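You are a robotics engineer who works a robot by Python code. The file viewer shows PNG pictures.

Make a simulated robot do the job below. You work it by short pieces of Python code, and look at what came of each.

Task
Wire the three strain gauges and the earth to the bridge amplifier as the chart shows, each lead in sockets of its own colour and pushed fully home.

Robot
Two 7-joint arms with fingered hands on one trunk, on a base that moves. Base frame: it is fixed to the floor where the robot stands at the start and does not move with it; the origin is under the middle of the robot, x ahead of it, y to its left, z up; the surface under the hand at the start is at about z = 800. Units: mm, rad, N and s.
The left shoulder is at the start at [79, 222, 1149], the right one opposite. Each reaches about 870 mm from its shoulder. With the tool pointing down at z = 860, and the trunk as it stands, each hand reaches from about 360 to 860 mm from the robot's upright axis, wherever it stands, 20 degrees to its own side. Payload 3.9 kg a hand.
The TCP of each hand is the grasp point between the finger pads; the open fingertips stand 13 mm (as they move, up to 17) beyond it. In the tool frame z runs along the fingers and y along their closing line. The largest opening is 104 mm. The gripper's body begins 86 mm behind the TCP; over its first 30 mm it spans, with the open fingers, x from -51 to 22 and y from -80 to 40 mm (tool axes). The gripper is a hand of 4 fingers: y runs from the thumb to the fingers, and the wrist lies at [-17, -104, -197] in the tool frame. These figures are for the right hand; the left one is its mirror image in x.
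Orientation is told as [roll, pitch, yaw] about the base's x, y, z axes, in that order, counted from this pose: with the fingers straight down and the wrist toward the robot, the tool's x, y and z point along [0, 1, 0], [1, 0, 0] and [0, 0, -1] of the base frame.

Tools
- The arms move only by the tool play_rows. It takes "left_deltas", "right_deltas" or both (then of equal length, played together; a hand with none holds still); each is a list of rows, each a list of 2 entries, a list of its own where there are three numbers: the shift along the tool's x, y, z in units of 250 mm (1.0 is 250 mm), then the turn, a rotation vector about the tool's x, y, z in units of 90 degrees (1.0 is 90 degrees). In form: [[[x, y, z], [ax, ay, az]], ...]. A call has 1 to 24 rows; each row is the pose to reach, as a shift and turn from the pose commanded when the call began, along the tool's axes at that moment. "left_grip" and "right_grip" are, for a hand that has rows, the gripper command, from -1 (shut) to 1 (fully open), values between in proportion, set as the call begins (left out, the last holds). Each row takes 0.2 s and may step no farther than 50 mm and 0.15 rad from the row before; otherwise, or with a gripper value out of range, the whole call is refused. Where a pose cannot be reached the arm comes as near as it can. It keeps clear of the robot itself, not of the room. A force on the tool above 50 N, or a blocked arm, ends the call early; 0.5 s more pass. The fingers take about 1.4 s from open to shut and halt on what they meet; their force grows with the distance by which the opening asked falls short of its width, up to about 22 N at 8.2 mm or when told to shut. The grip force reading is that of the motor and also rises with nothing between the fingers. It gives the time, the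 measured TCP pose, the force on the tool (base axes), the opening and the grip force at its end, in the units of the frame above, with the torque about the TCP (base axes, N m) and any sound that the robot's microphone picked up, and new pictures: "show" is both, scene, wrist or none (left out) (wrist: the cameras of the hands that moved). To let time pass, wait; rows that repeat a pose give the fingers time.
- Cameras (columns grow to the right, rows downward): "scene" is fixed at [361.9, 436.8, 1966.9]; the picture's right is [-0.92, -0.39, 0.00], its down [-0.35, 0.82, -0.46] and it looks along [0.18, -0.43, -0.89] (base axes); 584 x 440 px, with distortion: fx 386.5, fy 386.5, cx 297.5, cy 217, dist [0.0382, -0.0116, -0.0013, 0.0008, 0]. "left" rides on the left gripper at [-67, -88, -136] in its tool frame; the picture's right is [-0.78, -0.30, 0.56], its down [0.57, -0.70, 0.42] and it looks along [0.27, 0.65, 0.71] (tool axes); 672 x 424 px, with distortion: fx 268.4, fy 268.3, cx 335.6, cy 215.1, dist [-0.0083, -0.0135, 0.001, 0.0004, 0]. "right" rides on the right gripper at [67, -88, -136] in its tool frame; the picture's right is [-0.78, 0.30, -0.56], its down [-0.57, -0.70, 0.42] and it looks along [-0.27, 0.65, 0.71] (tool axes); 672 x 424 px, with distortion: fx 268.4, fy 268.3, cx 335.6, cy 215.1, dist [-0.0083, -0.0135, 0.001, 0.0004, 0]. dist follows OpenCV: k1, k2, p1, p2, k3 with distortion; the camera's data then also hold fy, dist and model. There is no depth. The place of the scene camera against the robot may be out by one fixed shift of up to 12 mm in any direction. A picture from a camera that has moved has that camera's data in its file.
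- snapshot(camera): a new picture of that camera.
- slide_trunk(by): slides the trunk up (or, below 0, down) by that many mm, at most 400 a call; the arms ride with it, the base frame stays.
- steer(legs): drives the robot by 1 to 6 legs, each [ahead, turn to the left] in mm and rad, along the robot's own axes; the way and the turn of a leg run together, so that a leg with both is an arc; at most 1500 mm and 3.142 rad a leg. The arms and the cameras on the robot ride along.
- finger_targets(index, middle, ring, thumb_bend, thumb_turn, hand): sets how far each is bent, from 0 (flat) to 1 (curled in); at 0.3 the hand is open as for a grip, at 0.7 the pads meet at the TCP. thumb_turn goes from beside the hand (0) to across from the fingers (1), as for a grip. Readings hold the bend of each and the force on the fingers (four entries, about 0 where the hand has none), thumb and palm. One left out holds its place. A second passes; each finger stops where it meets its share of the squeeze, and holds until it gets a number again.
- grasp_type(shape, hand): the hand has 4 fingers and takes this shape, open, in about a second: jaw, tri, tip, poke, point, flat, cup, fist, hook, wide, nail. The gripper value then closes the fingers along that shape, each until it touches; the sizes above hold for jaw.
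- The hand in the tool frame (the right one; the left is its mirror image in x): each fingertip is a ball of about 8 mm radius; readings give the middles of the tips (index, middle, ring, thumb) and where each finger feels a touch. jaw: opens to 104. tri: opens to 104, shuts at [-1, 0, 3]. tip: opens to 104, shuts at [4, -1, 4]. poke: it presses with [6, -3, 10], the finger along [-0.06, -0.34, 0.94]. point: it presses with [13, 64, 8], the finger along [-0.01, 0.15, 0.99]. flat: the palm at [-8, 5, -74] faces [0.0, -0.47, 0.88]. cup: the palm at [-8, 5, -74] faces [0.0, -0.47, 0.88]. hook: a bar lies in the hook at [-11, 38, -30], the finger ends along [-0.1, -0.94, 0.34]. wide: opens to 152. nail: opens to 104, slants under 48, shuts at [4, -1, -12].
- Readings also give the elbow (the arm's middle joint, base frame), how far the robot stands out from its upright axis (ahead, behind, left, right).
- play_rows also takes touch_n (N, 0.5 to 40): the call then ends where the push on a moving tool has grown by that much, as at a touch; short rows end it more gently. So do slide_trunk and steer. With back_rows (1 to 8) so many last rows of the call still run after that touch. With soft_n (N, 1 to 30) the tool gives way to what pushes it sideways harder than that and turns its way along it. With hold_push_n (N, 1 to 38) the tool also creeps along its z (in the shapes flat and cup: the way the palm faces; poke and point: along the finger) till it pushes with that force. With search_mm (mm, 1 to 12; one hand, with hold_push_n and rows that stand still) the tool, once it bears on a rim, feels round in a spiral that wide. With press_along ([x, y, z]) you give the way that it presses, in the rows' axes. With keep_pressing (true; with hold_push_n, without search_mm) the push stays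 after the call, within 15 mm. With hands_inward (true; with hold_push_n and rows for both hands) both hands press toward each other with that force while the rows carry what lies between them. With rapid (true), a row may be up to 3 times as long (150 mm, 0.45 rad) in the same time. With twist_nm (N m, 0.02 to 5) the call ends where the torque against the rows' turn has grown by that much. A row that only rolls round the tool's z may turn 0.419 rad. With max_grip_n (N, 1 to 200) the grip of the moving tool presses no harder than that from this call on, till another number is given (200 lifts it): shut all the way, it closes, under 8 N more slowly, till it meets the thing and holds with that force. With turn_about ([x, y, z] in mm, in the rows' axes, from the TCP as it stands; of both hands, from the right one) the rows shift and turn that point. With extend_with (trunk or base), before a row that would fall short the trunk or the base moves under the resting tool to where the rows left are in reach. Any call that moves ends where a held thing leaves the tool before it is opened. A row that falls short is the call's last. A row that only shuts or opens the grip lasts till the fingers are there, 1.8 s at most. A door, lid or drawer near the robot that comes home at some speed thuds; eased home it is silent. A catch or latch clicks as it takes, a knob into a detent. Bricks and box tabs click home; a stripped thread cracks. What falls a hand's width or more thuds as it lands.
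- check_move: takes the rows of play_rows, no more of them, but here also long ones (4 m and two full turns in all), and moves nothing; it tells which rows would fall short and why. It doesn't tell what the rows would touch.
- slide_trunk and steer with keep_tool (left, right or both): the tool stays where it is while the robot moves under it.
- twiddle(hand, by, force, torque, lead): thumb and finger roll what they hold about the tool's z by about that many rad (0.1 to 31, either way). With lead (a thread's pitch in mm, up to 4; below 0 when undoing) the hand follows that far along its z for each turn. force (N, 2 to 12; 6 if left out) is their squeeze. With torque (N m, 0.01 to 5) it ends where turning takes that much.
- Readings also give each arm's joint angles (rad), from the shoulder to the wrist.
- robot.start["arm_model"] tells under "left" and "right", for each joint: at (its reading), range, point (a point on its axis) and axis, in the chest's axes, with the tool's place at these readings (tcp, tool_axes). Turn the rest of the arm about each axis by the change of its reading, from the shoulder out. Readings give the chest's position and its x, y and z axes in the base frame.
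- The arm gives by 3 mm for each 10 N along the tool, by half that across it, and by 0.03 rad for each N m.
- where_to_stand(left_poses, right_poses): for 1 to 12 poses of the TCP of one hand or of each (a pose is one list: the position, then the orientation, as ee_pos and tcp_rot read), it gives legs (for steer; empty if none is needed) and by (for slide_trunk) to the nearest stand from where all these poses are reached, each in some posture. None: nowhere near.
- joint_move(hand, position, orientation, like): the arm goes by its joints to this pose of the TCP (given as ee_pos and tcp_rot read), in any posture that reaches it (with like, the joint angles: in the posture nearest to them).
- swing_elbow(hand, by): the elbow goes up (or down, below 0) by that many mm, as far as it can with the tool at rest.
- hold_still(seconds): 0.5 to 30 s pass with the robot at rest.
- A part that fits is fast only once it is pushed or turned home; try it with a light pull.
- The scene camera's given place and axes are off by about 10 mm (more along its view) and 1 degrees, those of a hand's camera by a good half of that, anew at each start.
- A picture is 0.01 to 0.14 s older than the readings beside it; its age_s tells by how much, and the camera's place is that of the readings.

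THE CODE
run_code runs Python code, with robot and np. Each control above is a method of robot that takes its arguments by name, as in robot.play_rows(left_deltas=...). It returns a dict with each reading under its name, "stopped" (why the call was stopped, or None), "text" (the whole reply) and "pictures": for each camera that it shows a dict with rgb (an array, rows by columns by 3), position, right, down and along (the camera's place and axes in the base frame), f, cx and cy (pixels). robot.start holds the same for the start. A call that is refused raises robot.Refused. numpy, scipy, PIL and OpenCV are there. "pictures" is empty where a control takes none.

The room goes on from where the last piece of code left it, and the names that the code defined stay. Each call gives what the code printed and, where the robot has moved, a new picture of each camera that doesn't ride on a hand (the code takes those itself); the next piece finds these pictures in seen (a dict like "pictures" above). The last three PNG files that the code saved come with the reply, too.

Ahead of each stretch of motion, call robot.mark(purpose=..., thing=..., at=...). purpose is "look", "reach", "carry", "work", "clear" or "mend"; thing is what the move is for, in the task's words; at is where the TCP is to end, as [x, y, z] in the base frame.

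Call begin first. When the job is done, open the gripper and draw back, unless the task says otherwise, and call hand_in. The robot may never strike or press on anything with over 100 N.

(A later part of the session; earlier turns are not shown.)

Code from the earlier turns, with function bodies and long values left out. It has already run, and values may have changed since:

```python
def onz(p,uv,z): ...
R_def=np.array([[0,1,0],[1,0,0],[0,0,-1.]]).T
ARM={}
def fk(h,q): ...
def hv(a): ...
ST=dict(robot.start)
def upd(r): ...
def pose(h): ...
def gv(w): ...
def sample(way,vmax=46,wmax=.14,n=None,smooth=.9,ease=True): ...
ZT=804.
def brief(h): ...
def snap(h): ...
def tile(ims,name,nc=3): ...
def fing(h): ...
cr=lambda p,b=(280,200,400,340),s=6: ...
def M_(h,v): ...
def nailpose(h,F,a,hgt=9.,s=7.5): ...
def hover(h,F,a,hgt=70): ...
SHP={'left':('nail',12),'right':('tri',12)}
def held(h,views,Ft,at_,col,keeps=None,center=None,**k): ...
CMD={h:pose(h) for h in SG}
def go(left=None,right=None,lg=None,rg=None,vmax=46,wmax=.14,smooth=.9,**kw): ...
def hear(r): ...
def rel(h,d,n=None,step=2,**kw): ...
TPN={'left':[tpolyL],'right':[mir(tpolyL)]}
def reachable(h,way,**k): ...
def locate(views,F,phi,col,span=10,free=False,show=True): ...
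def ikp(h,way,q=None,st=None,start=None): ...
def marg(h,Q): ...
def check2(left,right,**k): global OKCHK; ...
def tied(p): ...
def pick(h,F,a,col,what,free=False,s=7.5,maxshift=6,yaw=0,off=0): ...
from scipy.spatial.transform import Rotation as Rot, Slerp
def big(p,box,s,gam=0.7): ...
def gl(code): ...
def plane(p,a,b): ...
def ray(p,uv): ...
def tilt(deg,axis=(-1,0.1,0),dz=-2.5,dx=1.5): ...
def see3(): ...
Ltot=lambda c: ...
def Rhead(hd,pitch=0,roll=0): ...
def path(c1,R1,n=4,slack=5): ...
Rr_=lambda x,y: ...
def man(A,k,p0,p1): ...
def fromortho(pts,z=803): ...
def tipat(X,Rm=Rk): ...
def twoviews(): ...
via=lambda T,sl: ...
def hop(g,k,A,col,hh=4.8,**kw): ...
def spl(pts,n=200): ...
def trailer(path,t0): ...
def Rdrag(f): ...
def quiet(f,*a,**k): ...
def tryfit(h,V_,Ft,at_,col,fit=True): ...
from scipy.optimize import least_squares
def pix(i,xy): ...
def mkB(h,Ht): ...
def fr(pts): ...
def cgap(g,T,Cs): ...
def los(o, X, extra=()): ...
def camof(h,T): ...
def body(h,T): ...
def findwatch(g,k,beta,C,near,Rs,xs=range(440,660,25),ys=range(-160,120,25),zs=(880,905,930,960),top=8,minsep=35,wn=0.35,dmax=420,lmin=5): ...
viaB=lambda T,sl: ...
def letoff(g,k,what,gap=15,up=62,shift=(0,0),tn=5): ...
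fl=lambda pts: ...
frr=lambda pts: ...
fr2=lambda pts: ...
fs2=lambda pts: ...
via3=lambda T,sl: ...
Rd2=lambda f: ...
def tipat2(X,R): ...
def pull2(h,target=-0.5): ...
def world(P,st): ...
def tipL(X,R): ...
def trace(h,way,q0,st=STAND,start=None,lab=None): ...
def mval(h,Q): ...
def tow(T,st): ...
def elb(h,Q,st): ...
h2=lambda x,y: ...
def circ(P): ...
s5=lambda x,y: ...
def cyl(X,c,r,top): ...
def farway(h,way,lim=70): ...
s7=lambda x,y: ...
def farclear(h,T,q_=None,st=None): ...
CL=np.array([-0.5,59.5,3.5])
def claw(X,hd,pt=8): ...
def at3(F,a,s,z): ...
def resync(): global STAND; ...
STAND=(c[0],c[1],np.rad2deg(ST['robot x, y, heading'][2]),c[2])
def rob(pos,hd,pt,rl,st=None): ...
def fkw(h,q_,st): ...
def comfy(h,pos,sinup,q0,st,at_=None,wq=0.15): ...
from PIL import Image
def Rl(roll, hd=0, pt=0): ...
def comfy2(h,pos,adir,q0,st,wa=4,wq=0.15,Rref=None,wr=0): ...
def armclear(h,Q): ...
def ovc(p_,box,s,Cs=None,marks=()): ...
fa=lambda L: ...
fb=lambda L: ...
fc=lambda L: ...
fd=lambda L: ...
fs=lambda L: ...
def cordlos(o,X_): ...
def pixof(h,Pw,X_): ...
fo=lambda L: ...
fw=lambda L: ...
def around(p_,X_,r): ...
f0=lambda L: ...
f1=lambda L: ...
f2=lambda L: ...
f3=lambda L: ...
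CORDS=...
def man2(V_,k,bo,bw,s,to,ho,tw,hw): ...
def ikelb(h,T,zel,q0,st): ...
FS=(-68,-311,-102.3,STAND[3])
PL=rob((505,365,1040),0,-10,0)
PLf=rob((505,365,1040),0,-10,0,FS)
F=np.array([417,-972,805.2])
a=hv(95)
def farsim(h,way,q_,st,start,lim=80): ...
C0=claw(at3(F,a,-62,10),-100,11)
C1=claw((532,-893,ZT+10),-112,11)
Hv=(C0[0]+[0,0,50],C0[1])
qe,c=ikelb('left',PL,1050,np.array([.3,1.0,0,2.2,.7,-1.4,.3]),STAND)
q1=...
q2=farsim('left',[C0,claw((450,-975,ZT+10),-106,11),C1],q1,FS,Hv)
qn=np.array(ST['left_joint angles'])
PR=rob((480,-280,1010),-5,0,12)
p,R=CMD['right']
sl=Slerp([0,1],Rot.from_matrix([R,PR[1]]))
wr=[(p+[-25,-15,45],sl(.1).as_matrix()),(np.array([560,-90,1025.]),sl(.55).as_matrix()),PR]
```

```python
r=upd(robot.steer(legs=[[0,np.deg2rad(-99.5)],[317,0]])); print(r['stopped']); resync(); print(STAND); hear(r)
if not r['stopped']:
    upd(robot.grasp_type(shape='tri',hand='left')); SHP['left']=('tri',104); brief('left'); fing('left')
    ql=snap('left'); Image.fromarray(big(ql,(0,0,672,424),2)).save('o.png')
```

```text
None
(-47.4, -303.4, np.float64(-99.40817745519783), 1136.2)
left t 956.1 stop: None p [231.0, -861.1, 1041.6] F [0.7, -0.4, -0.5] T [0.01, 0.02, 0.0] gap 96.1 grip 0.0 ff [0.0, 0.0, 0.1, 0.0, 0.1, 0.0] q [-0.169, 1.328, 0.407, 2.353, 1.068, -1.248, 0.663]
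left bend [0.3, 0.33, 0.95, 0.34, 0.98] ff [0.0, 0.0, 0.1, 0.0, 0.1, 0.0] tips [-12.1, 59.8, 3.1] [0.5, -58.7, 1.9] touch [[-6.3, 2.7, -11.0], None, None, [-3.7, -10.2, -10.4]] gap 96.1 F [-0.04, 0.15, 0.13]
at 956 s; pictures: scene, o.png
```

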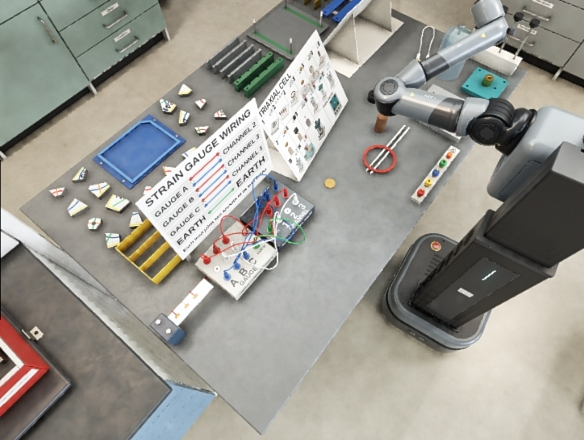

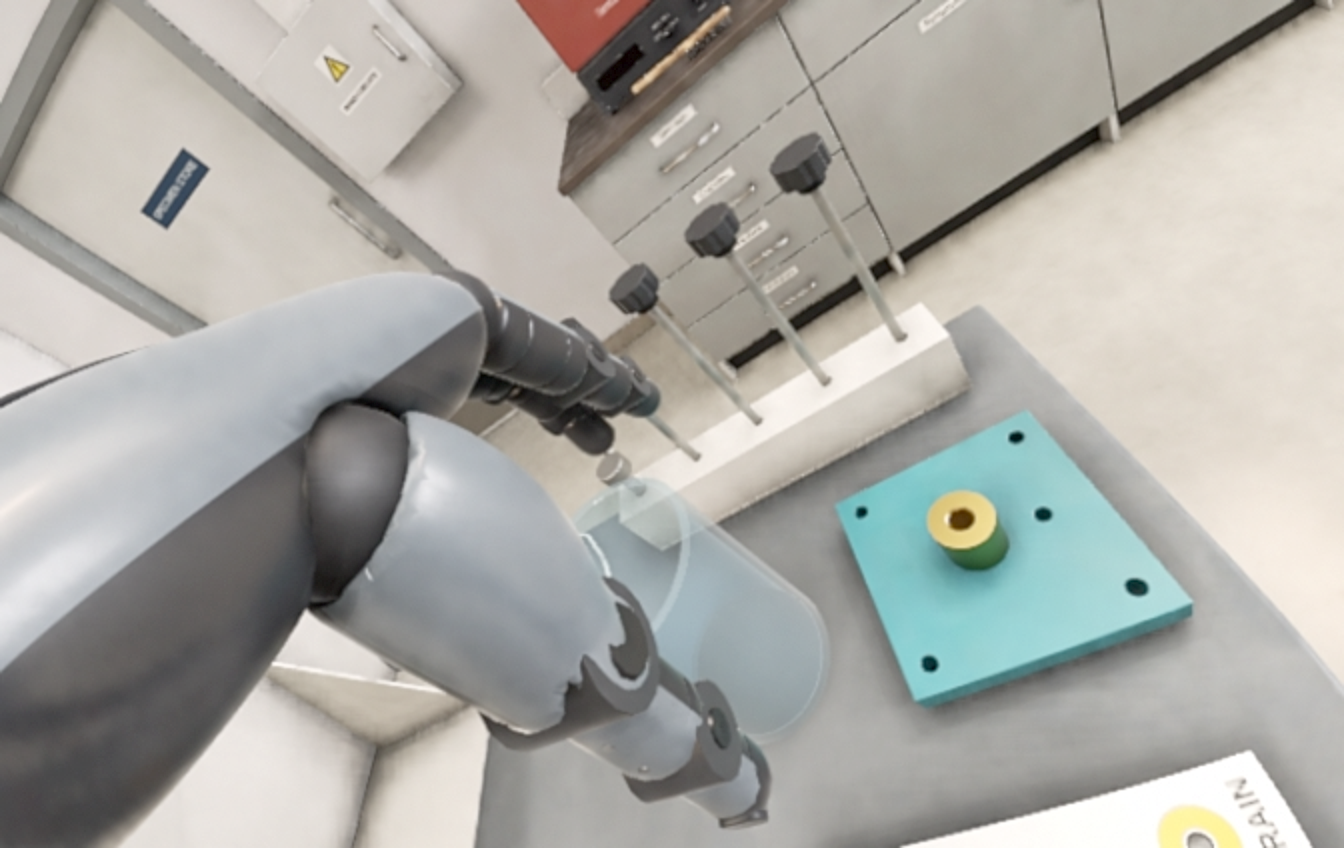

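```python
F=np.array([418,-971,805.2]); a=hv(95)
C0=claw(at3(F,a,-62,10),-100,11); Hv=(C0[0]+[4,4,58],C0[1])
way=[(np.array([345,-858,1048.]),Rhead(-100,-2,0)),(np.array([442,-915,985.]),Rhead(-100,8,0)),Hv]
farway('left',way); print(pixof('left',Hv,F),pixof('left',Hv,F-70*a))
if reachable('left',way):
    robot.mark(purpose='reach',thing='last white lead',at=C0[0].tolist())
    go(left=way,lg=1,vmax=40,smooth=.6); fing('left'); print(ST['left_elbow'])
    ql=snap('left'); Image.fromarray(big(ql,(0,0,672,424),2)).save('p.png')
    F,a,ims=locate([ql],F,95,'w',span=10); tile(ims,'o.png')
```

```text
9 rows m0.21(j4) |q6|min 1.21 e0 [ 0.5  1.3 -0.3  1.2  1.3 -1.2 -0.1] elbow [[ 402. -565. 1075.]] {'tube': (44, 'itip')}
[393. 268.] [341. 216.]
left t 958.8 stop: None p [434.9, -975.2, 881.0] F [0.4, 0.1, -0.3] T [0.01, 0.02, 0.03] gap 101.0 grip 0.0 ff [0.0, 0.0, 0.1, 0.1, 0.1, 0.0] q [0.485, 1.222, -0.244, 1.23, 1.279, -1.239, -0.117]
   err [-3.  -3.2 -1. ] [-0.   0.2  0. ]
left bend [0.3, 0.3, 0.95, 0.32, 0.98] ff [0.0, 0.0, 0.1, 0.1, 0.1, 0.0] tips [-12.1, 59.8, 3.1] [0.3, -59.7, 1.0] touch [[-6.3, 2.7, -11.0], None, None, [-3.7, -10.2, -10.4]] gap 101.0 F [-0.04, 0.15, 0.13]
[396.9, -568.6, 1064.7]
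plug [ 421.3 -967.8  805.2] phi 95.1 tilt -0.0 q 0.62
at 959 s; pictures: scene, p.png, o.png
```

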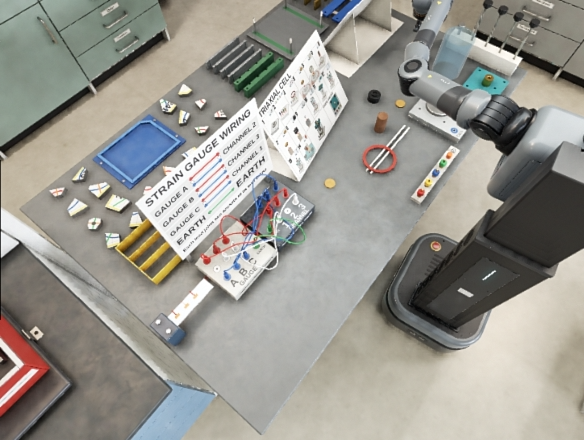

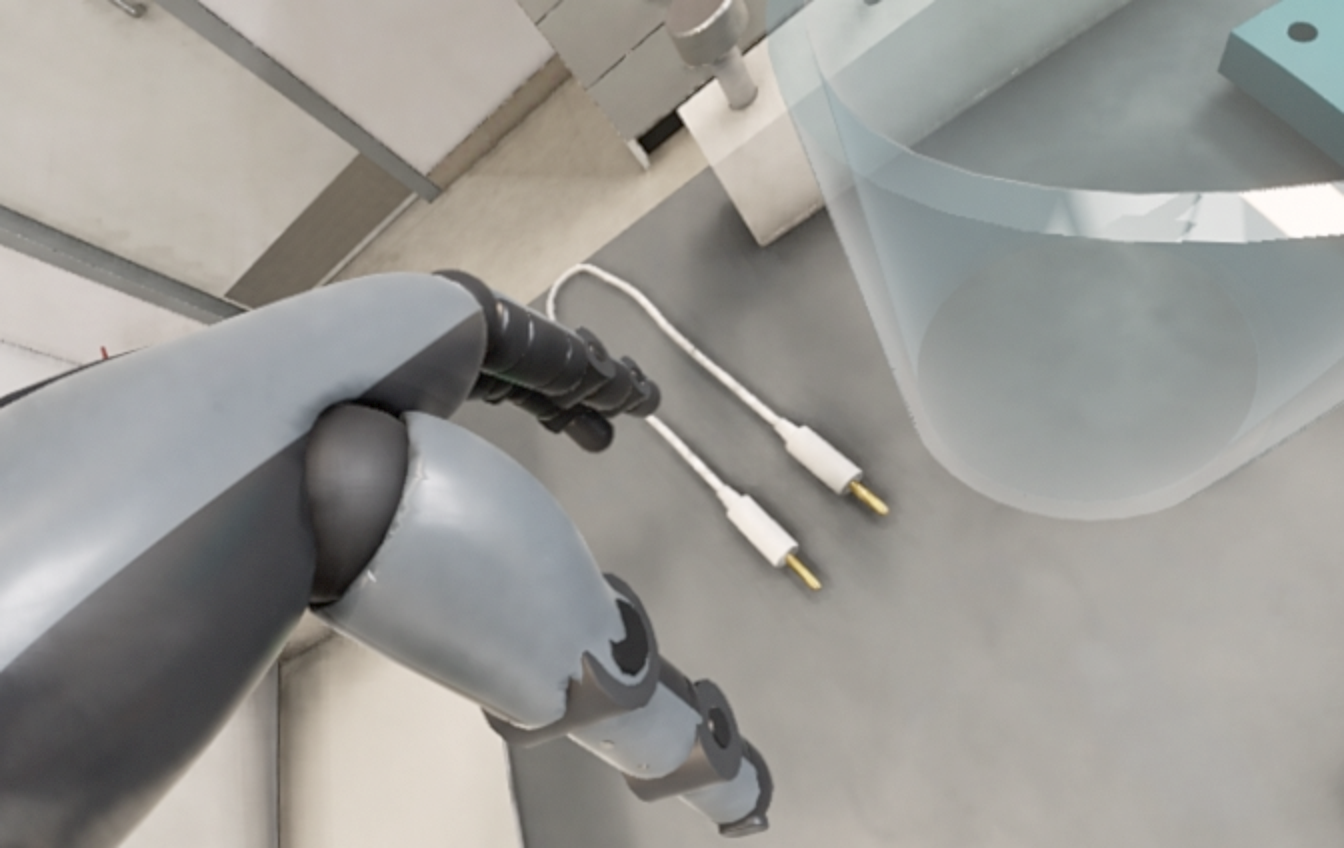

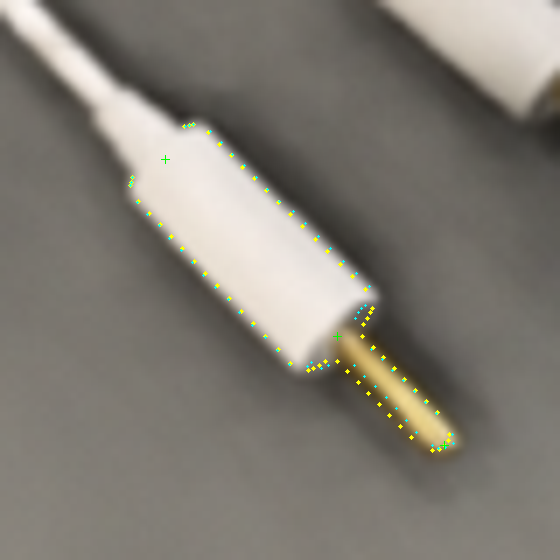

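```python
for u_ in ((720,488),(692,460),(652,419)): print('cord',onz(ql,(u_[0]/2-.5,u_[1]/2-.5),ZT+4).round(1))
rim=np.array([onz(ql,(x/2-.5,y/2-.5),ZT+1) for x,y in ((925,445),(990,497),(1090,519),(1200,497),(1280,452))]); print(rim.round(0),np.linalg.norm(rim[:,:2]-[301,-958],axis=1).round(0))
print('axis at -62',at3(F,a,-62,10))
Xc=onz(ql,(692/2-.5,460/2-.5),ZT+4); cdir=onz(ql,(720/2-.5,488/2-.5),ZT+4)-onz(ql,(652/2-.5,419/2-.5),ZT+4); cdir/=np.linalg.norm(cdir)
Xc=Xc+cdir*((at3(F,a,-60,4)-Xc)@cdir); print(Xc)
C0=claw(np.r_[Xc[:2],ZT+18],-97,11); e=CMD['left'][0]-pose('left')[0]
way=[(C0[0]+e*[.7,.7,0]+[0,0,22],C0[1]),(C0[0]+e*[.7,.7,0],C0[1])]
farway('left',way)
go(left=way,vmax=20,smooth=.4,touch_n=4); 
def clawpt(): p,R=pose('left'); t=np.array(ST['left_fingertips']); return (p+R@t[0]).round(1),(p+R@t[1]).round(1),(p+R@t[3]).round(1)
print(clawpt())
ql=snap('left'); Image.fromarray(big(ql,(220,130,460,310),6)).save('p.png')
```

```text
cord [  425.5 -1010.1   803.2]
cord [  427.6 -1030.3   803.2]
cord [  430.5 -1063.    803.2]
[[ 353. -965.  800.]
 [ 352. -937.  800.]
 [ 336. -912.  800.]
 [ 311. -898.  800.]
 [ 286. -893.  800.]] [53. 55. 58. 61. 66.]
axis at -62 [  426.8 -1029.6   809.2]
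[  427.3 -1027.5   803.2]
2 rows m0.81(j6) |q6|min 1.15 e0 [ 0.4  1.2 -0.3  1.2  1.2 -1.1 -0.1] elbow [[ 395. -561. 1047.]] {'tube': (18, 'cam')}
left t 961.2 stop: None p [438.9, -969.9, 832.4] F [1.1, -0.5, -0.4] T [0.0, 0.01, 0.01] gap 101.0 grip 0.1 ff [0.0, 0.0, 0.1, 0.0, 0.0, 0.0] q [0.419, 1.175, -0.258, 1.225, 1.229, -1.15, -0.075]
   err [4.1 0.4 0.4] [-0.2  0.  -0.3]
(array([  419.5, -1026. ,   818.1]), array([  442. , -1028.8,   816.8]), array([ 446.7, -911.6,  842.6]))
at 961 s; pictures: scene, p.png
```

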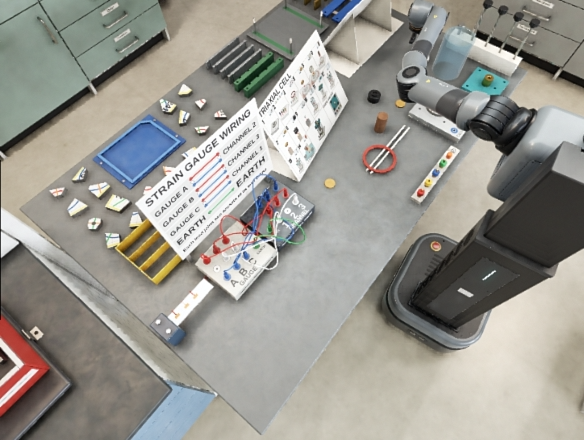

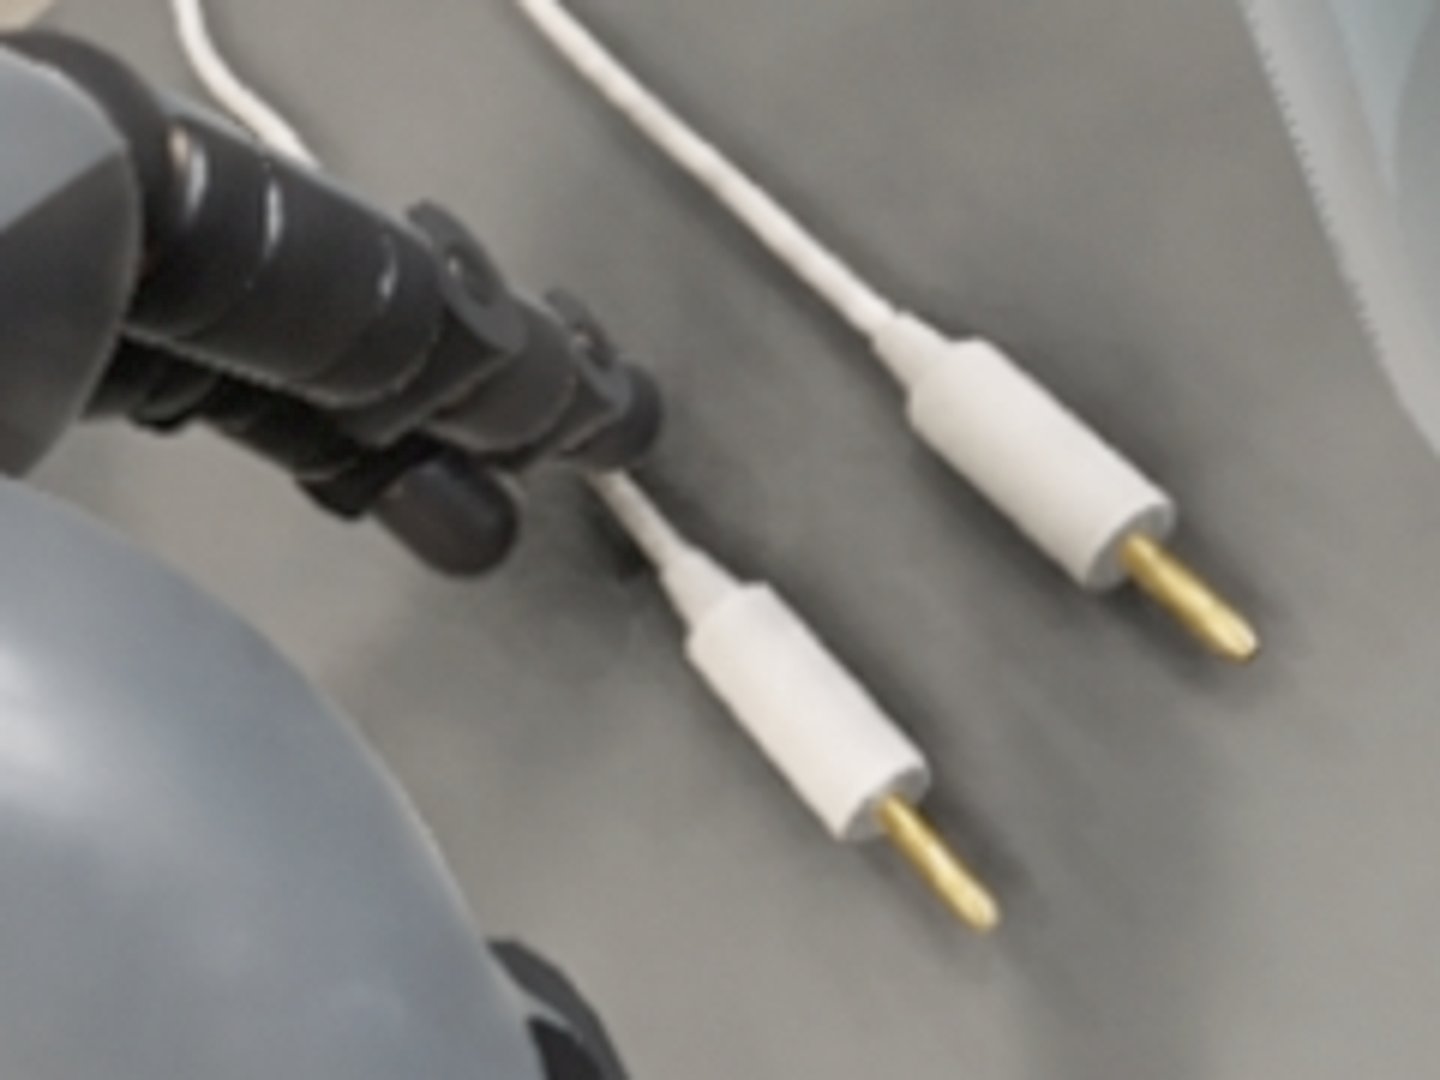

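```python
ti,tm,_=clawpt(); mid=(ti+tm)/2; p,R=CMD['left']; off=(p+R@CL)-mid; print('cmd-actual',off)
off=np.array([off[0]*.8,off[1]*.5,off[2]])
pts=[((427.5,-1026,ZT+9.8),-97),((426,-1000,ZT+9.6),-98),((440,-965,ZT+9.6),-108),((475,-912,ZT+9.6),-115),((512,-856,ZT+9.6),-115)]
way=[claw(np.array(x)+off,hd,11) for x,hd in pts]
farway('left',way)
if reachable('left',way):
    robot.mark(purpose='work',thing='last white lead: draw its plug away from the tube',at=way[-1][0].tolist())
    go(left=way[:1],vmax=4,touch_n=3); print(clawpt())
    if not ST['stopped']:
        go(left=way[1:],vmax=12,smooth=.5,touch_n=5); print(clawpt())
    ql=snap('left'); Image.fromarray(big(ql,(0,0,672,424),2)).save('p.png')
```

```text
cmd-actual [0.3 0.3 0.3]
6 rows m0.80(j1) |q6|min 1.12 e0 [-0.4  1.4  0.3  1.4  1.7 -1.1 -0.6] elbow [[ 446. -429. 1082.]] {'tube': (38, 'cam'), 'triax': (17, 'wrist')}
left t 962.2 stop: None p [434.7, -967.4, 824.5] F [-0.7, 0.0, 0.0] T [0.0, 0.01, 0.03] gap 101.0 grip 0.1 ff [0.0, 0.0, 0.0, 0.0, 0.0, 0.1] q [0.4, 1.169, -0.262, 1.243, 1.216, -1.136, -0.051]
   err [-0.5  1.2  0.4] [-0.   0.1  0.1]
(array([  415.7, -1023.6,   810.1]), array([  438.2, -1026.2,   808.8]), array([ 442.1, -909.1,  834.9]))
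left t 970.5 stop: None p [534.9, -803.1, 825.6] F [-0.2, -0.6, 0.0] T [-0.02, 0.02, -0.01] gap 100.5 grip 0.1 ff [0.7, 0.4, 0.0, 0.1, 0.1, 0.1] q [-0.365, 1.351, 0.311, 1.456, 1.642, -1.131, -0.625]
   err [-2.2  0.7  1.7] [ 0.1 -0.4  0.3]
(array([ 500.6, -849.8,  811. ]), array([ 520.4, -860.1,  809.6]), array([ 559.7, -749.8,  836.3]))
at 971 s; pictures: scene, p.png
```

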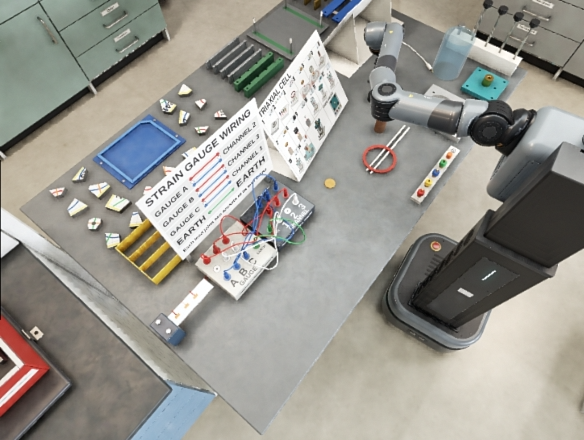

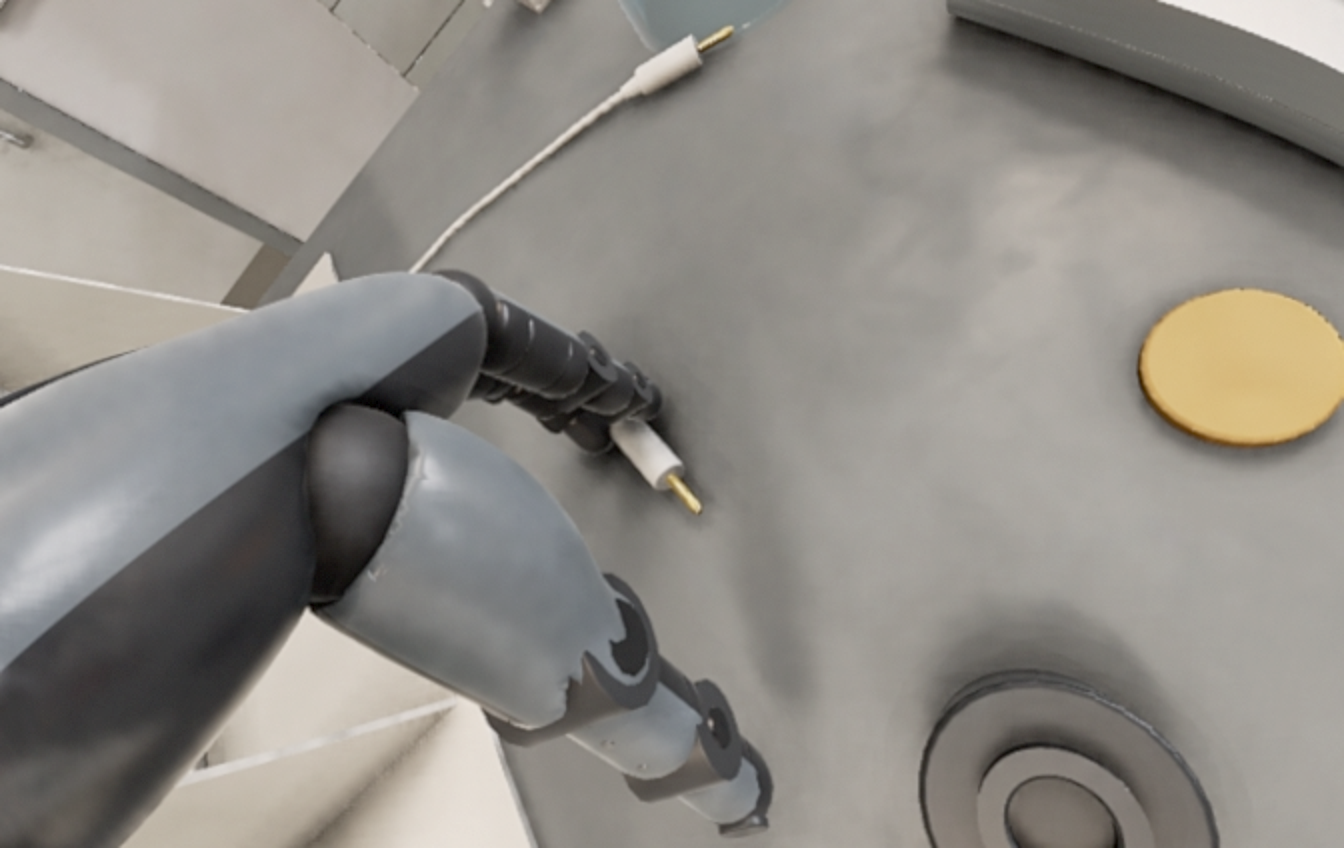

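```python
f_=onz(ql,(668/2-.5,475/2-.5),ZT+6); t_=onz(ql,(699/2-.5,511/2-.5),ZT+6); ph=np.rad2deg(np.arctan2(*(t_-f_)[1::-1])); print(f_,t_,ph)
F,a,ims=locate([ql],f_,ph,'w',span=5); tile(ims,'o.png')
print('other',onz(ql,(697/2-.5,49/2-.5),ZT+6).round(0),onz(ql,(732/2-.5,30/2-.5),ZT+6).round(0),onz(ql,(420/2,265/2),ZT+2).round(0))
p,R=CMD['left']; Bk=(p-14*hv(65),R)
FS2=STAND[:3]+(STAND[3]+95,); qn=np.array(ST['left_joint angles']); st0=(Bk[0]+[0,0,95],R)
Hh=hover('left',F,a,66); Tn=nailpose('left',F,a,s=8.5); SHP['left']=('nail',24)
way=[(np.array([512,-822,905.]),Rhead(-65,3,0)),Hh,Tn]
farsim('left',way,qn,FS2,st0); SHP['left']=('tri',104); print(Hh[0],Tn[0])
print(farclear('left',st0,qn,FS2))
```

```text
[ 518.9 -823.2  805.2] [ 522.4 -805.7  805.2] 78.89803880412457
plug [ 519.5 -822.1  805.2] phi 79.4 tilt -0.0 q 0.63
other [ 355. -933.  805.] [ 344. -920.  805.] [  507. -1048.   801.]
   17 rows m0.46(j6) |q6|min 0.84 e0 [-0.   1.  -0.2  1.4  0.4 -1.4  1.9] elbow [[ 392. -469. 1066.]] {'tube': (66, 'cam'), 'ped': (29, 'fend'), 'rack': (72, 'idip'), 'triax': (48, 'wrist')}
[ 504.7 -810.9  853. ] [ 518.6 -825.7  796. ]
{'tube': (132, 'ipip'), 'brown': (195, 'tn1'), 'ped': (187, 'idip'), 'rods': (303, 'ipip'), 'rack': (141, 'mtip'), 'triax': (42, 'wrist')}
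at 971 s; pictures: o.png
```

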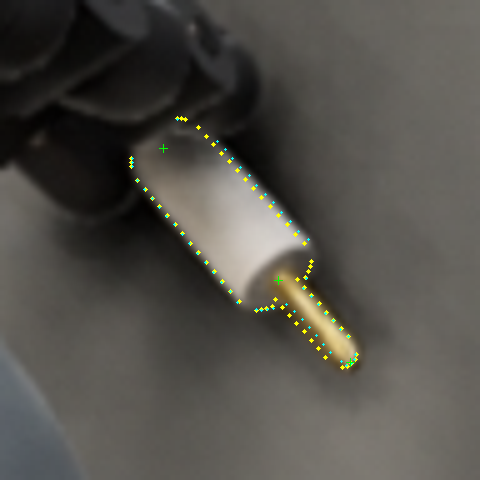

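```python
robot.mark(purpose='clear',thing='last white lead',at=(CMD['left'][0]-14*hv(75)+[0,0,95]).tolist())
rel('left',-14*hv(75),step=7)
r=upd(robot.slide_trunk(by=95)); print(r['stopped']); resync(); print(STAND)
ql=snap('left'); F1,a1,ims=locate([ql],F,79,'w',span=8); tile(ims+[cr(ql,(0,0,672,424),1)],'o.png')
upd(robot.grasp_type(shape='nail',hand='left')); SHP['left']=('nail',104); print(ST['left_elbow'],np.round(ST['left_joint angles'],2))
```

```text
left t 971.4 stop: None p [532.0, -817.5, 825.6] F [-0.4, 0.0, 0.1] T [0.01, 0.0, 0.01] gap 99.7 grip 0.0 ff [0.4, 0.6, 0.1, 0.0, 0.0, 0.0] q [-0.279, 1.358, 0.241, 1.421, 1.632, -1.134, -0.614]
None
(-48.6, -304.9, np.float64(-99.40817745519783), 1230.9)
plug [ 512.6 -836.4  805.2] phi 82.0 tilt -0.0 q 0.84
[445.7, -439.8, 1174.8] [-0.3  1.4  0.2  1.4  1.6 -1.1 -0.6]
at 974 s; pictures: scene, o.png
```

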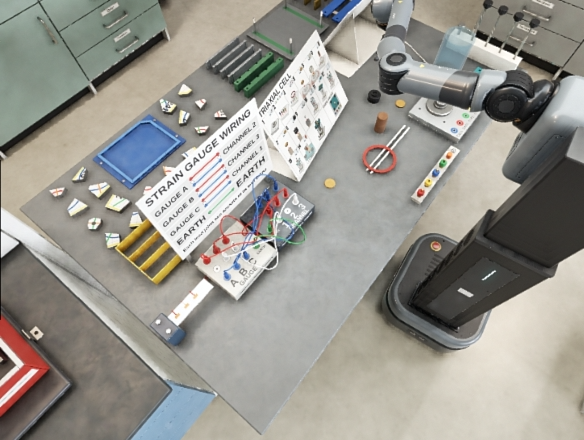

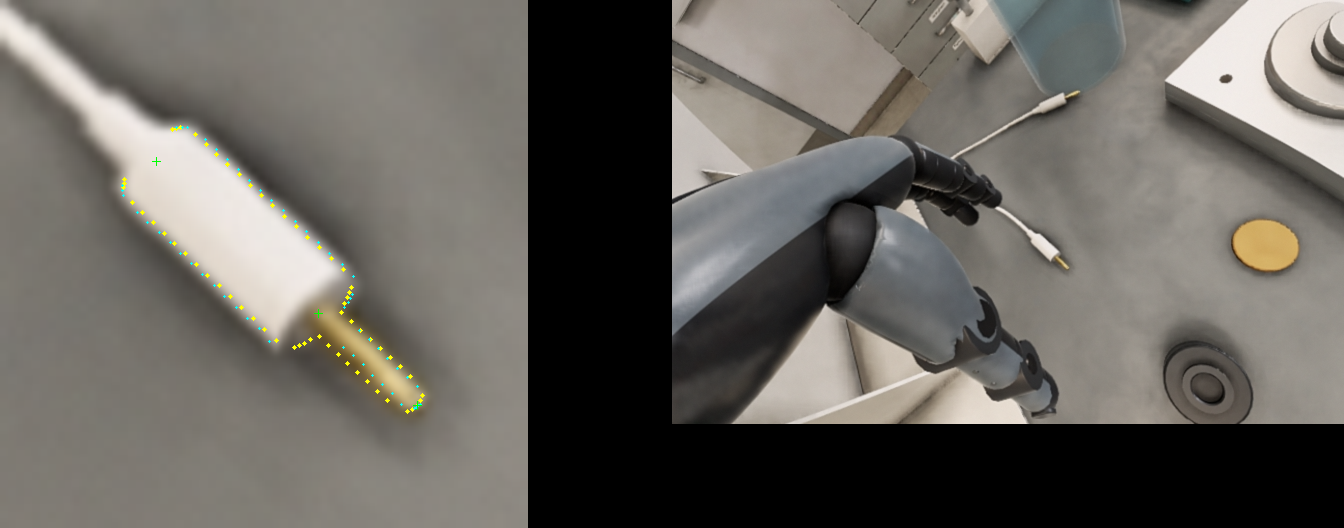

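```python
F,a=F1,a1
Hh=hover('left',F,a,66); Tn=nailpose('left',F,a,s=8.5); SHP['left']=('nail',40)
way=[(np.array([515,-828,905.]),Rhead(-60,3,0)),Hh]
farway('left',way+[Tn]); SHP['left']=('nail',24)
ok=reachable('left',way+[Tn]); print(ok)
Q=ikp('left',way+[Tn]); print(farclear('left',Tn,Q[-1]),farclear('left',Hh,Q[-3]))
```

```text
17 rows m0.43(j6) |q6|min 0.84 e0 [ 0.   1.  -0.3  1.4  0.4 -1.5  1.9] elbow [[ 387. -488. 1067.]] {'tube': (53, 'cam'), 'ped': (32, 'fend'), 'rack': (68, 'idip'), 'triax': (46, 'wrist')}
True
{'tube': (58, 'cam'), 'brown': (101, 'fore'), 'ped': (32, 'fend'), 'rods': (234, 'cam'), 'rack': (74, 'idip'), 'triax': (109, 'palm1')} {'tube': (55, 'cam'), 'brown': (125, 'fore'), 'ped': (74, 'fore2'), 'rods': (236, 'cam'), 'rack': (120, 'idip'), 'triax': (96, 'rmcp')}
at 974 s; pictures: scene
```

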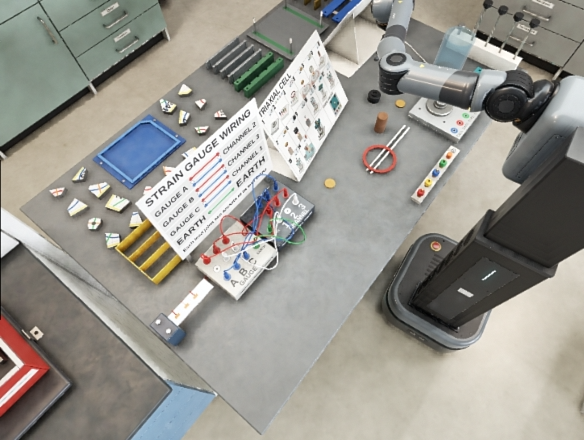

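```python
robot.mark(purpose='reach',thing='last white lead, first plug',at=Tn[0].tolist())
go(left=way,lg=gv(23)); print(ST['left_elbow'],farclear('left',pose('left'),np.array(ST['left_joint angles'])))
if not ST['stopped']:
    H=pick('left',F,a,'w','last white lead, first plug',s=8.5); print(H)
    print(farclear('left',pose('left'),np.array(ST['left_joint angles'])))
```

```text
left t 978.0 stop: None p [496.5, -825.0, 854.8] F [-0.2, 0.0, 0.0] T [0.01, -0.04, -0.01] gap 23.4 grip 0.1 ff [0.0, 0.1, 0.0, 0.0, 0.0, 0.0] q [-0.056, 1.026, -0.117, 1.616, 0.403, -1.642, 1.887]
   err [-0.8  0.9  1.8] [0.1 0.2 0. ]
[400.0, -464.1, 1074.2] {'tube': (56, 'cam'), 'brown': (124, 'fore'), 'ped': (84, 'fore2'), 'rods': (236, 'cam'), 'rack': (121, 'idip'), 'triax': (95, 'rmcp')}
plug [ 510.7 -835.5  805.2] phi 81.7 tilt -0.0 q 0.61
left t 978.9 stop: None p [507.8, -838.7, 809.0] F [-0.3, -0.7, -0.1] T [-0.04, -0.04, 0.0] gap 23.4 grip 0.0 ff [0.1, 0.0, 0.1, 0.0, 0.1, 0.0] q [0.019, 0.974, -0.206, 1.44, 0.358, -1.517, 1.876]
   err [-2.2  0.4  1. ] [-0.2  0.1 -0.2]
left t 980.8 stop: stopped in row 6 (left hand): the force on the tool changed by as much as was asked; the commanded pose now lies on the row's line, as far along as the tool got p [509.4, -837.9, 796.9] F [0.9, -0.1, 0.6] T [0.0, 0.03, -0.03] gap 23.5 grip 0.0 ff [0.1, 0.0, 0.0, 0.0, 0.5, 0.0] q [0.031, 0.955, -0.223, 1.396, 0.342, -1.482, 1.881]
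  !! ["stopped in row 6 (left hand): the force on the tool changed by as much as was asked; the commanded pose now lies on the row's line, as far along as the tool got"]
left bend [0.72, 0.93, 0.95, 0.5, 1.0] ff [0.1, 0.0, 0.0, 0.0, 0.5, 0.0] tips [-8.9, 18.3, -11.5] [-0.3, -19.9, -12.6] touch [None, None, None, [-5.8, -15.5, -3.7]] gap 23.5 F [-0.04, 0.15, 0.13]
(array([ 528.1, -846. ,  808.4]), array([ 489.6, -839. ,  809.5])) aim [ 509.5 -843.9  805.2]
tips above table 9.8
left t 982.3 stop: None p [510.2, -837.6, 795.5] F [-0.1, 0.6, 2.2] T [-0.03, 0.02, 0.0] gap 9.6 grip 4.7 ff [4.3, 0.0, 0.1, 0.1, 4.6, 0.0] q [0.033, 0.953, -0.225, 1.391, 0.34, -1.478, 1.881]
left bend [0.75, 0.97, 0.99, 0.5, 1.0] ff [4.3, 0.0, 0.1, 0.1, 4.6, 0.0] tips [-8.2, 9.0, -13.6] [-1.0, -14.4, -13.9] touch [[-7.0, 4.9, -10.0], None, None, [-2.8, -8.7, -10.1]] gap 9.6 F [0.36, -0.27, 2.99]
left t 983.1 stop: None p [509.9, -838.3, 810.5] F [0.0, -0.5, 0.0] T [0.01, -0.01, -0.06] gap 6.3 grip 5.1 ff [4.2, 0.1, 0.0, 0.1, 3.9, 0.1] q [0.019, 0.969, -0.197, 1.436, 0.353, -1.515, 1.869]
left bend [0.75, 0.99, 1.0, 0.5, 1.0] ff [4.2, 0.1, 0.0, 0.1, 3.9, 0.1] tips [-8.3, 7.3, -12.3] [0.2, -14.1, -12.7] touch [[-5.9, 3.6, -10.9], None, None, [-1.0, -8.9, -11.0]] gap 6.3 F [0.36, -0.27, 2.99]
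held F [ 0.8 -3.  -9.6] a [1.  0.3 0. ] tip [17.1  1.9 -9.4] theta 0.8 side 16.8 grip s 4.5
(array([ 0.8, -3. , -9.6]), array([1. , 0.3, 0. ]))
{'tube': (56, 'cam'), 'brown': (103, 'fore'), 'ped': (45, 'fend'), 'rods': (235, 'cam'), 'rack': (84, 'idip'), 'triax': (107, 'palm1')}
at 983 s; pictures: scene, o.png
```

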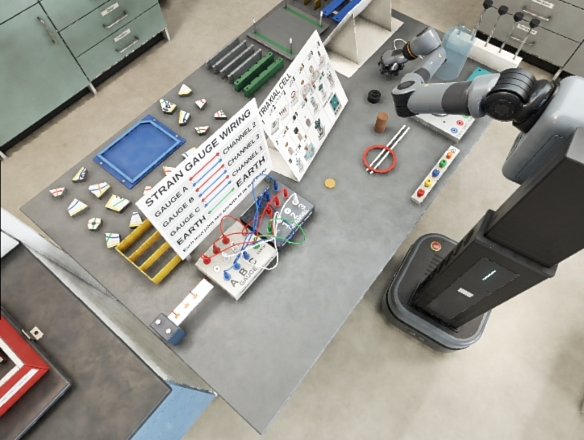

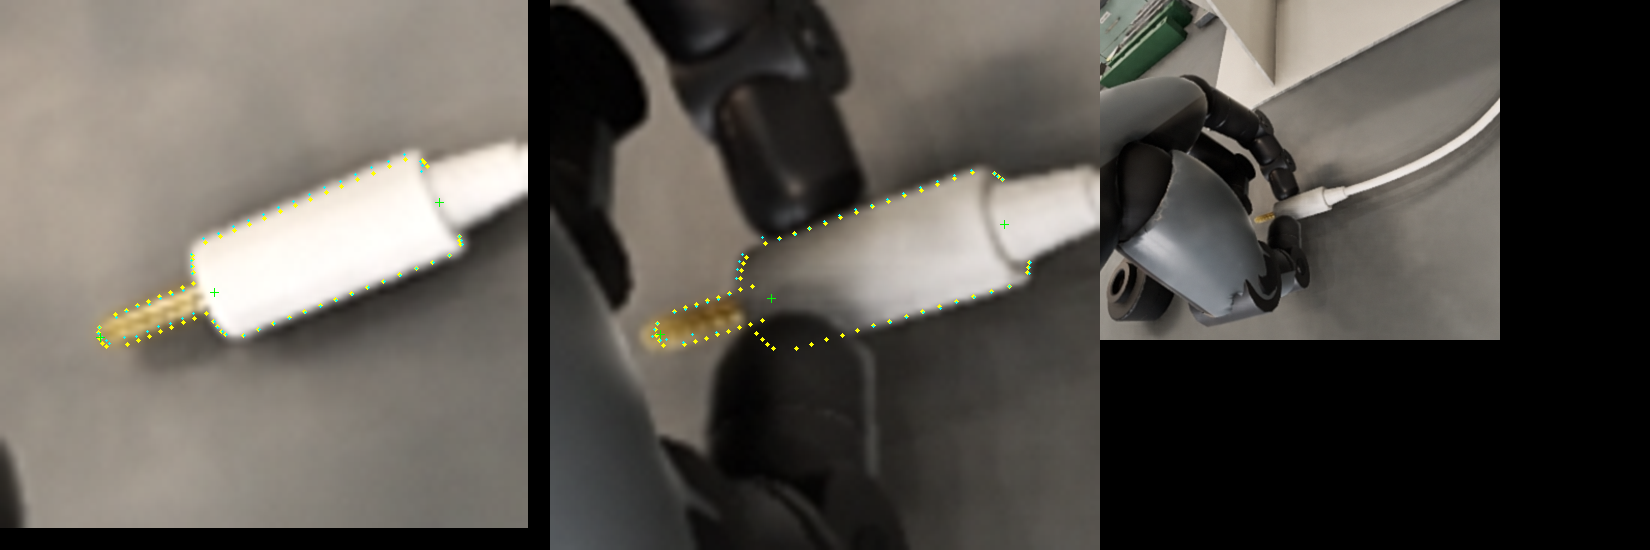

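```python
np.set_printoptions(suppress=True,precision=2)
qq=np.array(ST['left_joint angles']); WAY=[]
end=rob((440,160,1385),0,0,0)[0]
for pos,su in (((512,-858,900),.05),((512,-868,1010),.3),((500,-875,1180),.65),((480,-850,1345),.85),((410,-792,1378),.85),((290,-778,1388),.85),((160,-768,1388),.85),(end,.85)):
    qq=comfy('left',np.array(pos,float),su,qq,STAND); T=fkw('left',qq,STAND); WAY.append(T); print(T[0].round(0),(T[1]@H[1]).round(2),qq.round(2))
farway('left',WAY); print(reachable('left',WAY))
```

```text
[ 512. -858.  900.] [0.53 0.84 0.05] [-0.1   1.18 -0.17  1.68  0.3  -1.46  1.75]
[ 512. -868. 1010.] [0.69 0.66 0.3 ] [-0.23  1.43 -0.11  1.88  0.2  -1.46  1.6 ]
[ 500. -875. 1180.] [0.49 0.58 0.65] [-0.42  1.48  0.12  1.98 -0.37 -1.47  1.37]
[ 480. -850. 1345.] [-0.05  0.52  0.85] [-0.5   1.56  0.37  1.97 -0.63 -1.46  0.85]
[ 410. -792. 1378.] [-0.44  0.3   0.85] [ 0.09  1.07  0.1   2.01 -1.14 -1.47 -0.04]
[ 290. -778. 1388.] [-0.46  0.26  0.85] [ 0.45  0.65 -0.1   1.98 -1.55 -1.47 -0.41]
[ 160. -768. 1388.] [-0.43  0.31  0.85] [ 0.61  0.36 -0.34  1.97 -1.75 -1.46 -0.54]
[  37. -765. 1385.] [-0.35  0.39  0.85] [ 0.68  0.17 -0.59  1.94 -1.73 -1.43 -0.56]
28 rows m0.06(j6) |q6|min 1.49 e0 [ 1.   0.6 -0.9  2.  -1.3 -1.9 -0.5] elbow [[ 204. -692. 1133.]] {'tube': (43, 'cam'), 'ped': (53, 'fend')}
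True
at 983 s; pictures: scene
```

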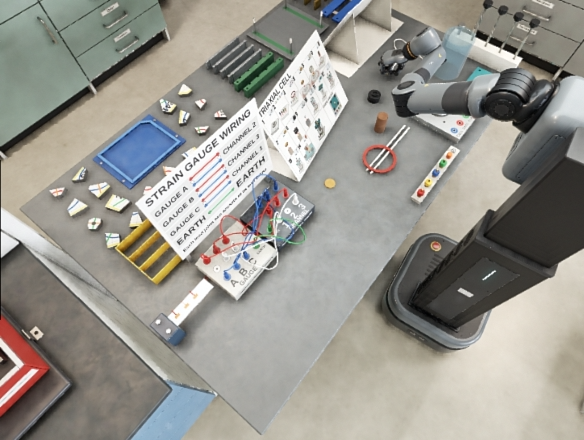

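```python
robot.mark(purpose='carry',thing='last white lead',at=[510,140,900])
go(left=WAY[:2],vmax=36,wmax=.12); fing('left')
ql=snap('left'); ql['hp']=pose('left')
Ft,at_,im2=held('left',[ql],H[0],H[1],'w',[TPN['left']],M_('left',[4,-2.8,-8.5]),csig=2); tile(im2+[cr(ql,(0,0,672,424),1)],'o.png')
```

```text
left t 985.1 stop: None p [511.9, -868.1, 1008.6] F [0.6, 0.6, 0.2] T [0.02, 0.02, 0.06] gap 6.2 grip 5.1 ff [4.1, 0.1, 0.0, 0.0, 4.0, 0.0] q [-0.194, 1.361, -0.099, 1.869, 0.168, -1.485, 1.539]
   err [-0.1  -0.09 -1.39] [0.5  0.03 0.4 ]
left bend [0.75, 0.99, 1.0, 0.5, 1.0] ff [4.1, 0.1, 0.0, 0.0, 4.0, 0.0] tips [-8.3, 7.3, -12.3] [0.2, -14.1, -12.7] touch [[-6.4, 3.0, -10.8], None, None, [-1.7, -8.7, -11.3]] gap 6.2 F [0.36, -0.27, 2.99]
held F [ 3.17 -1.49 -8.09] a [ 0.95  0.3  -0.03] tip [19.38  3.59 -8.59] theta -1.8 side 17.4 grip s 7.2
at 985 s; pictures: scene, o.png
```

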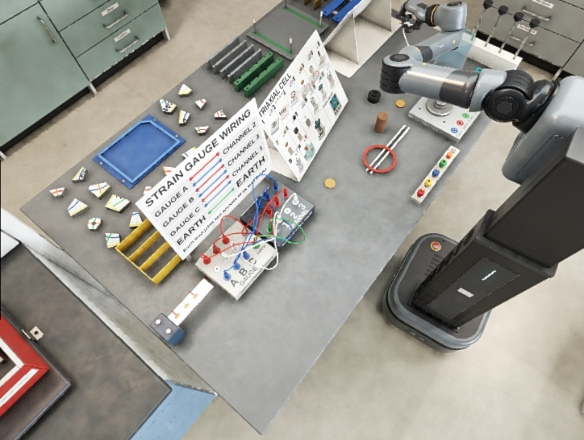

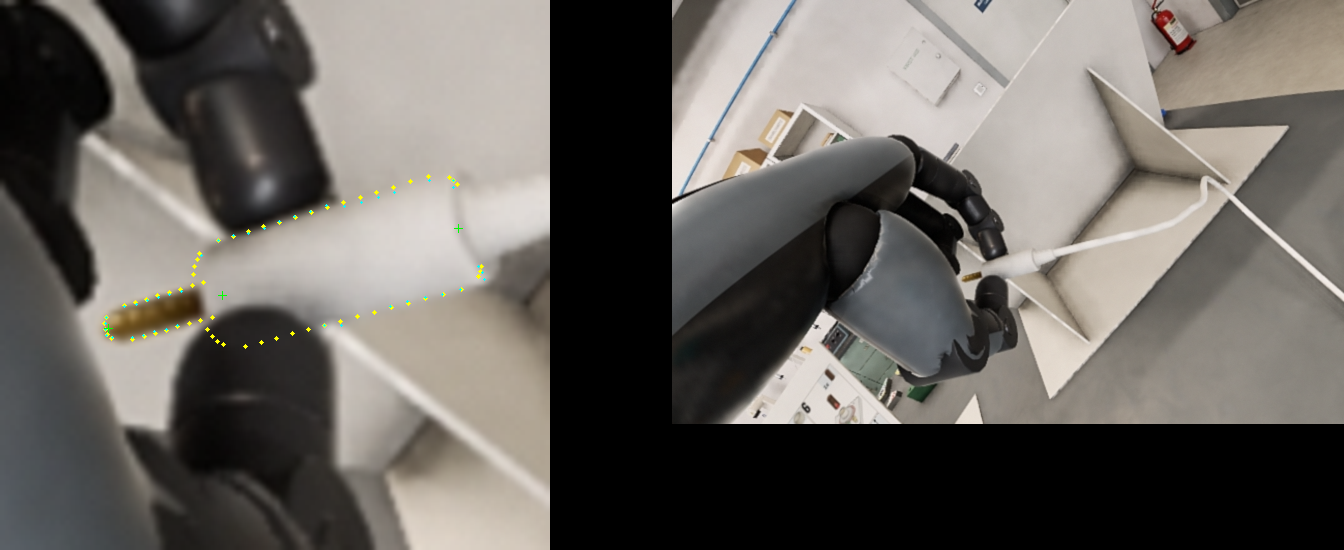

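```python
H=(Ft,at_)
go(left=WAY[2:4],vmax=36,wmax=.12); fing('left')
q=snap('scene'); Image.fromarray(big(q,(350,0,500,130),7)).save('s.png')
```

```text
left t 988.1 stop: None p [480.5, -851.1, 1343.3] F [0.2, 0.0, -0.2] T [0.01, 0.01, 0.01] gap 6.2 grip 4.4 ff [4.6, 0.0, 0.0, 0.1, 4.8, 0.0] q [-0.627, 1.653, 0.445, 1.962, -0.562, -1.506, 0.918]
   err [ 0.49 -1.08 -1.7 ] [ 0.12  0.11 -0.  ]
left bend [0.75, 0.99, 1.0, 0.5, 1.0] ff [4.6, 0.0, 0.0, 0.1, 4.8, 0.0] tips [-8.3, 7.3, -12.3] [0.2, -14.1, -12.7] touch [[-5.6, 3.0, -11.8], None, None, [-2.3, -7.2, -10.8]] gap 6.2 F [0.36, -0.27, 2.99]
at 989 s; pictures: scene, s.png
```

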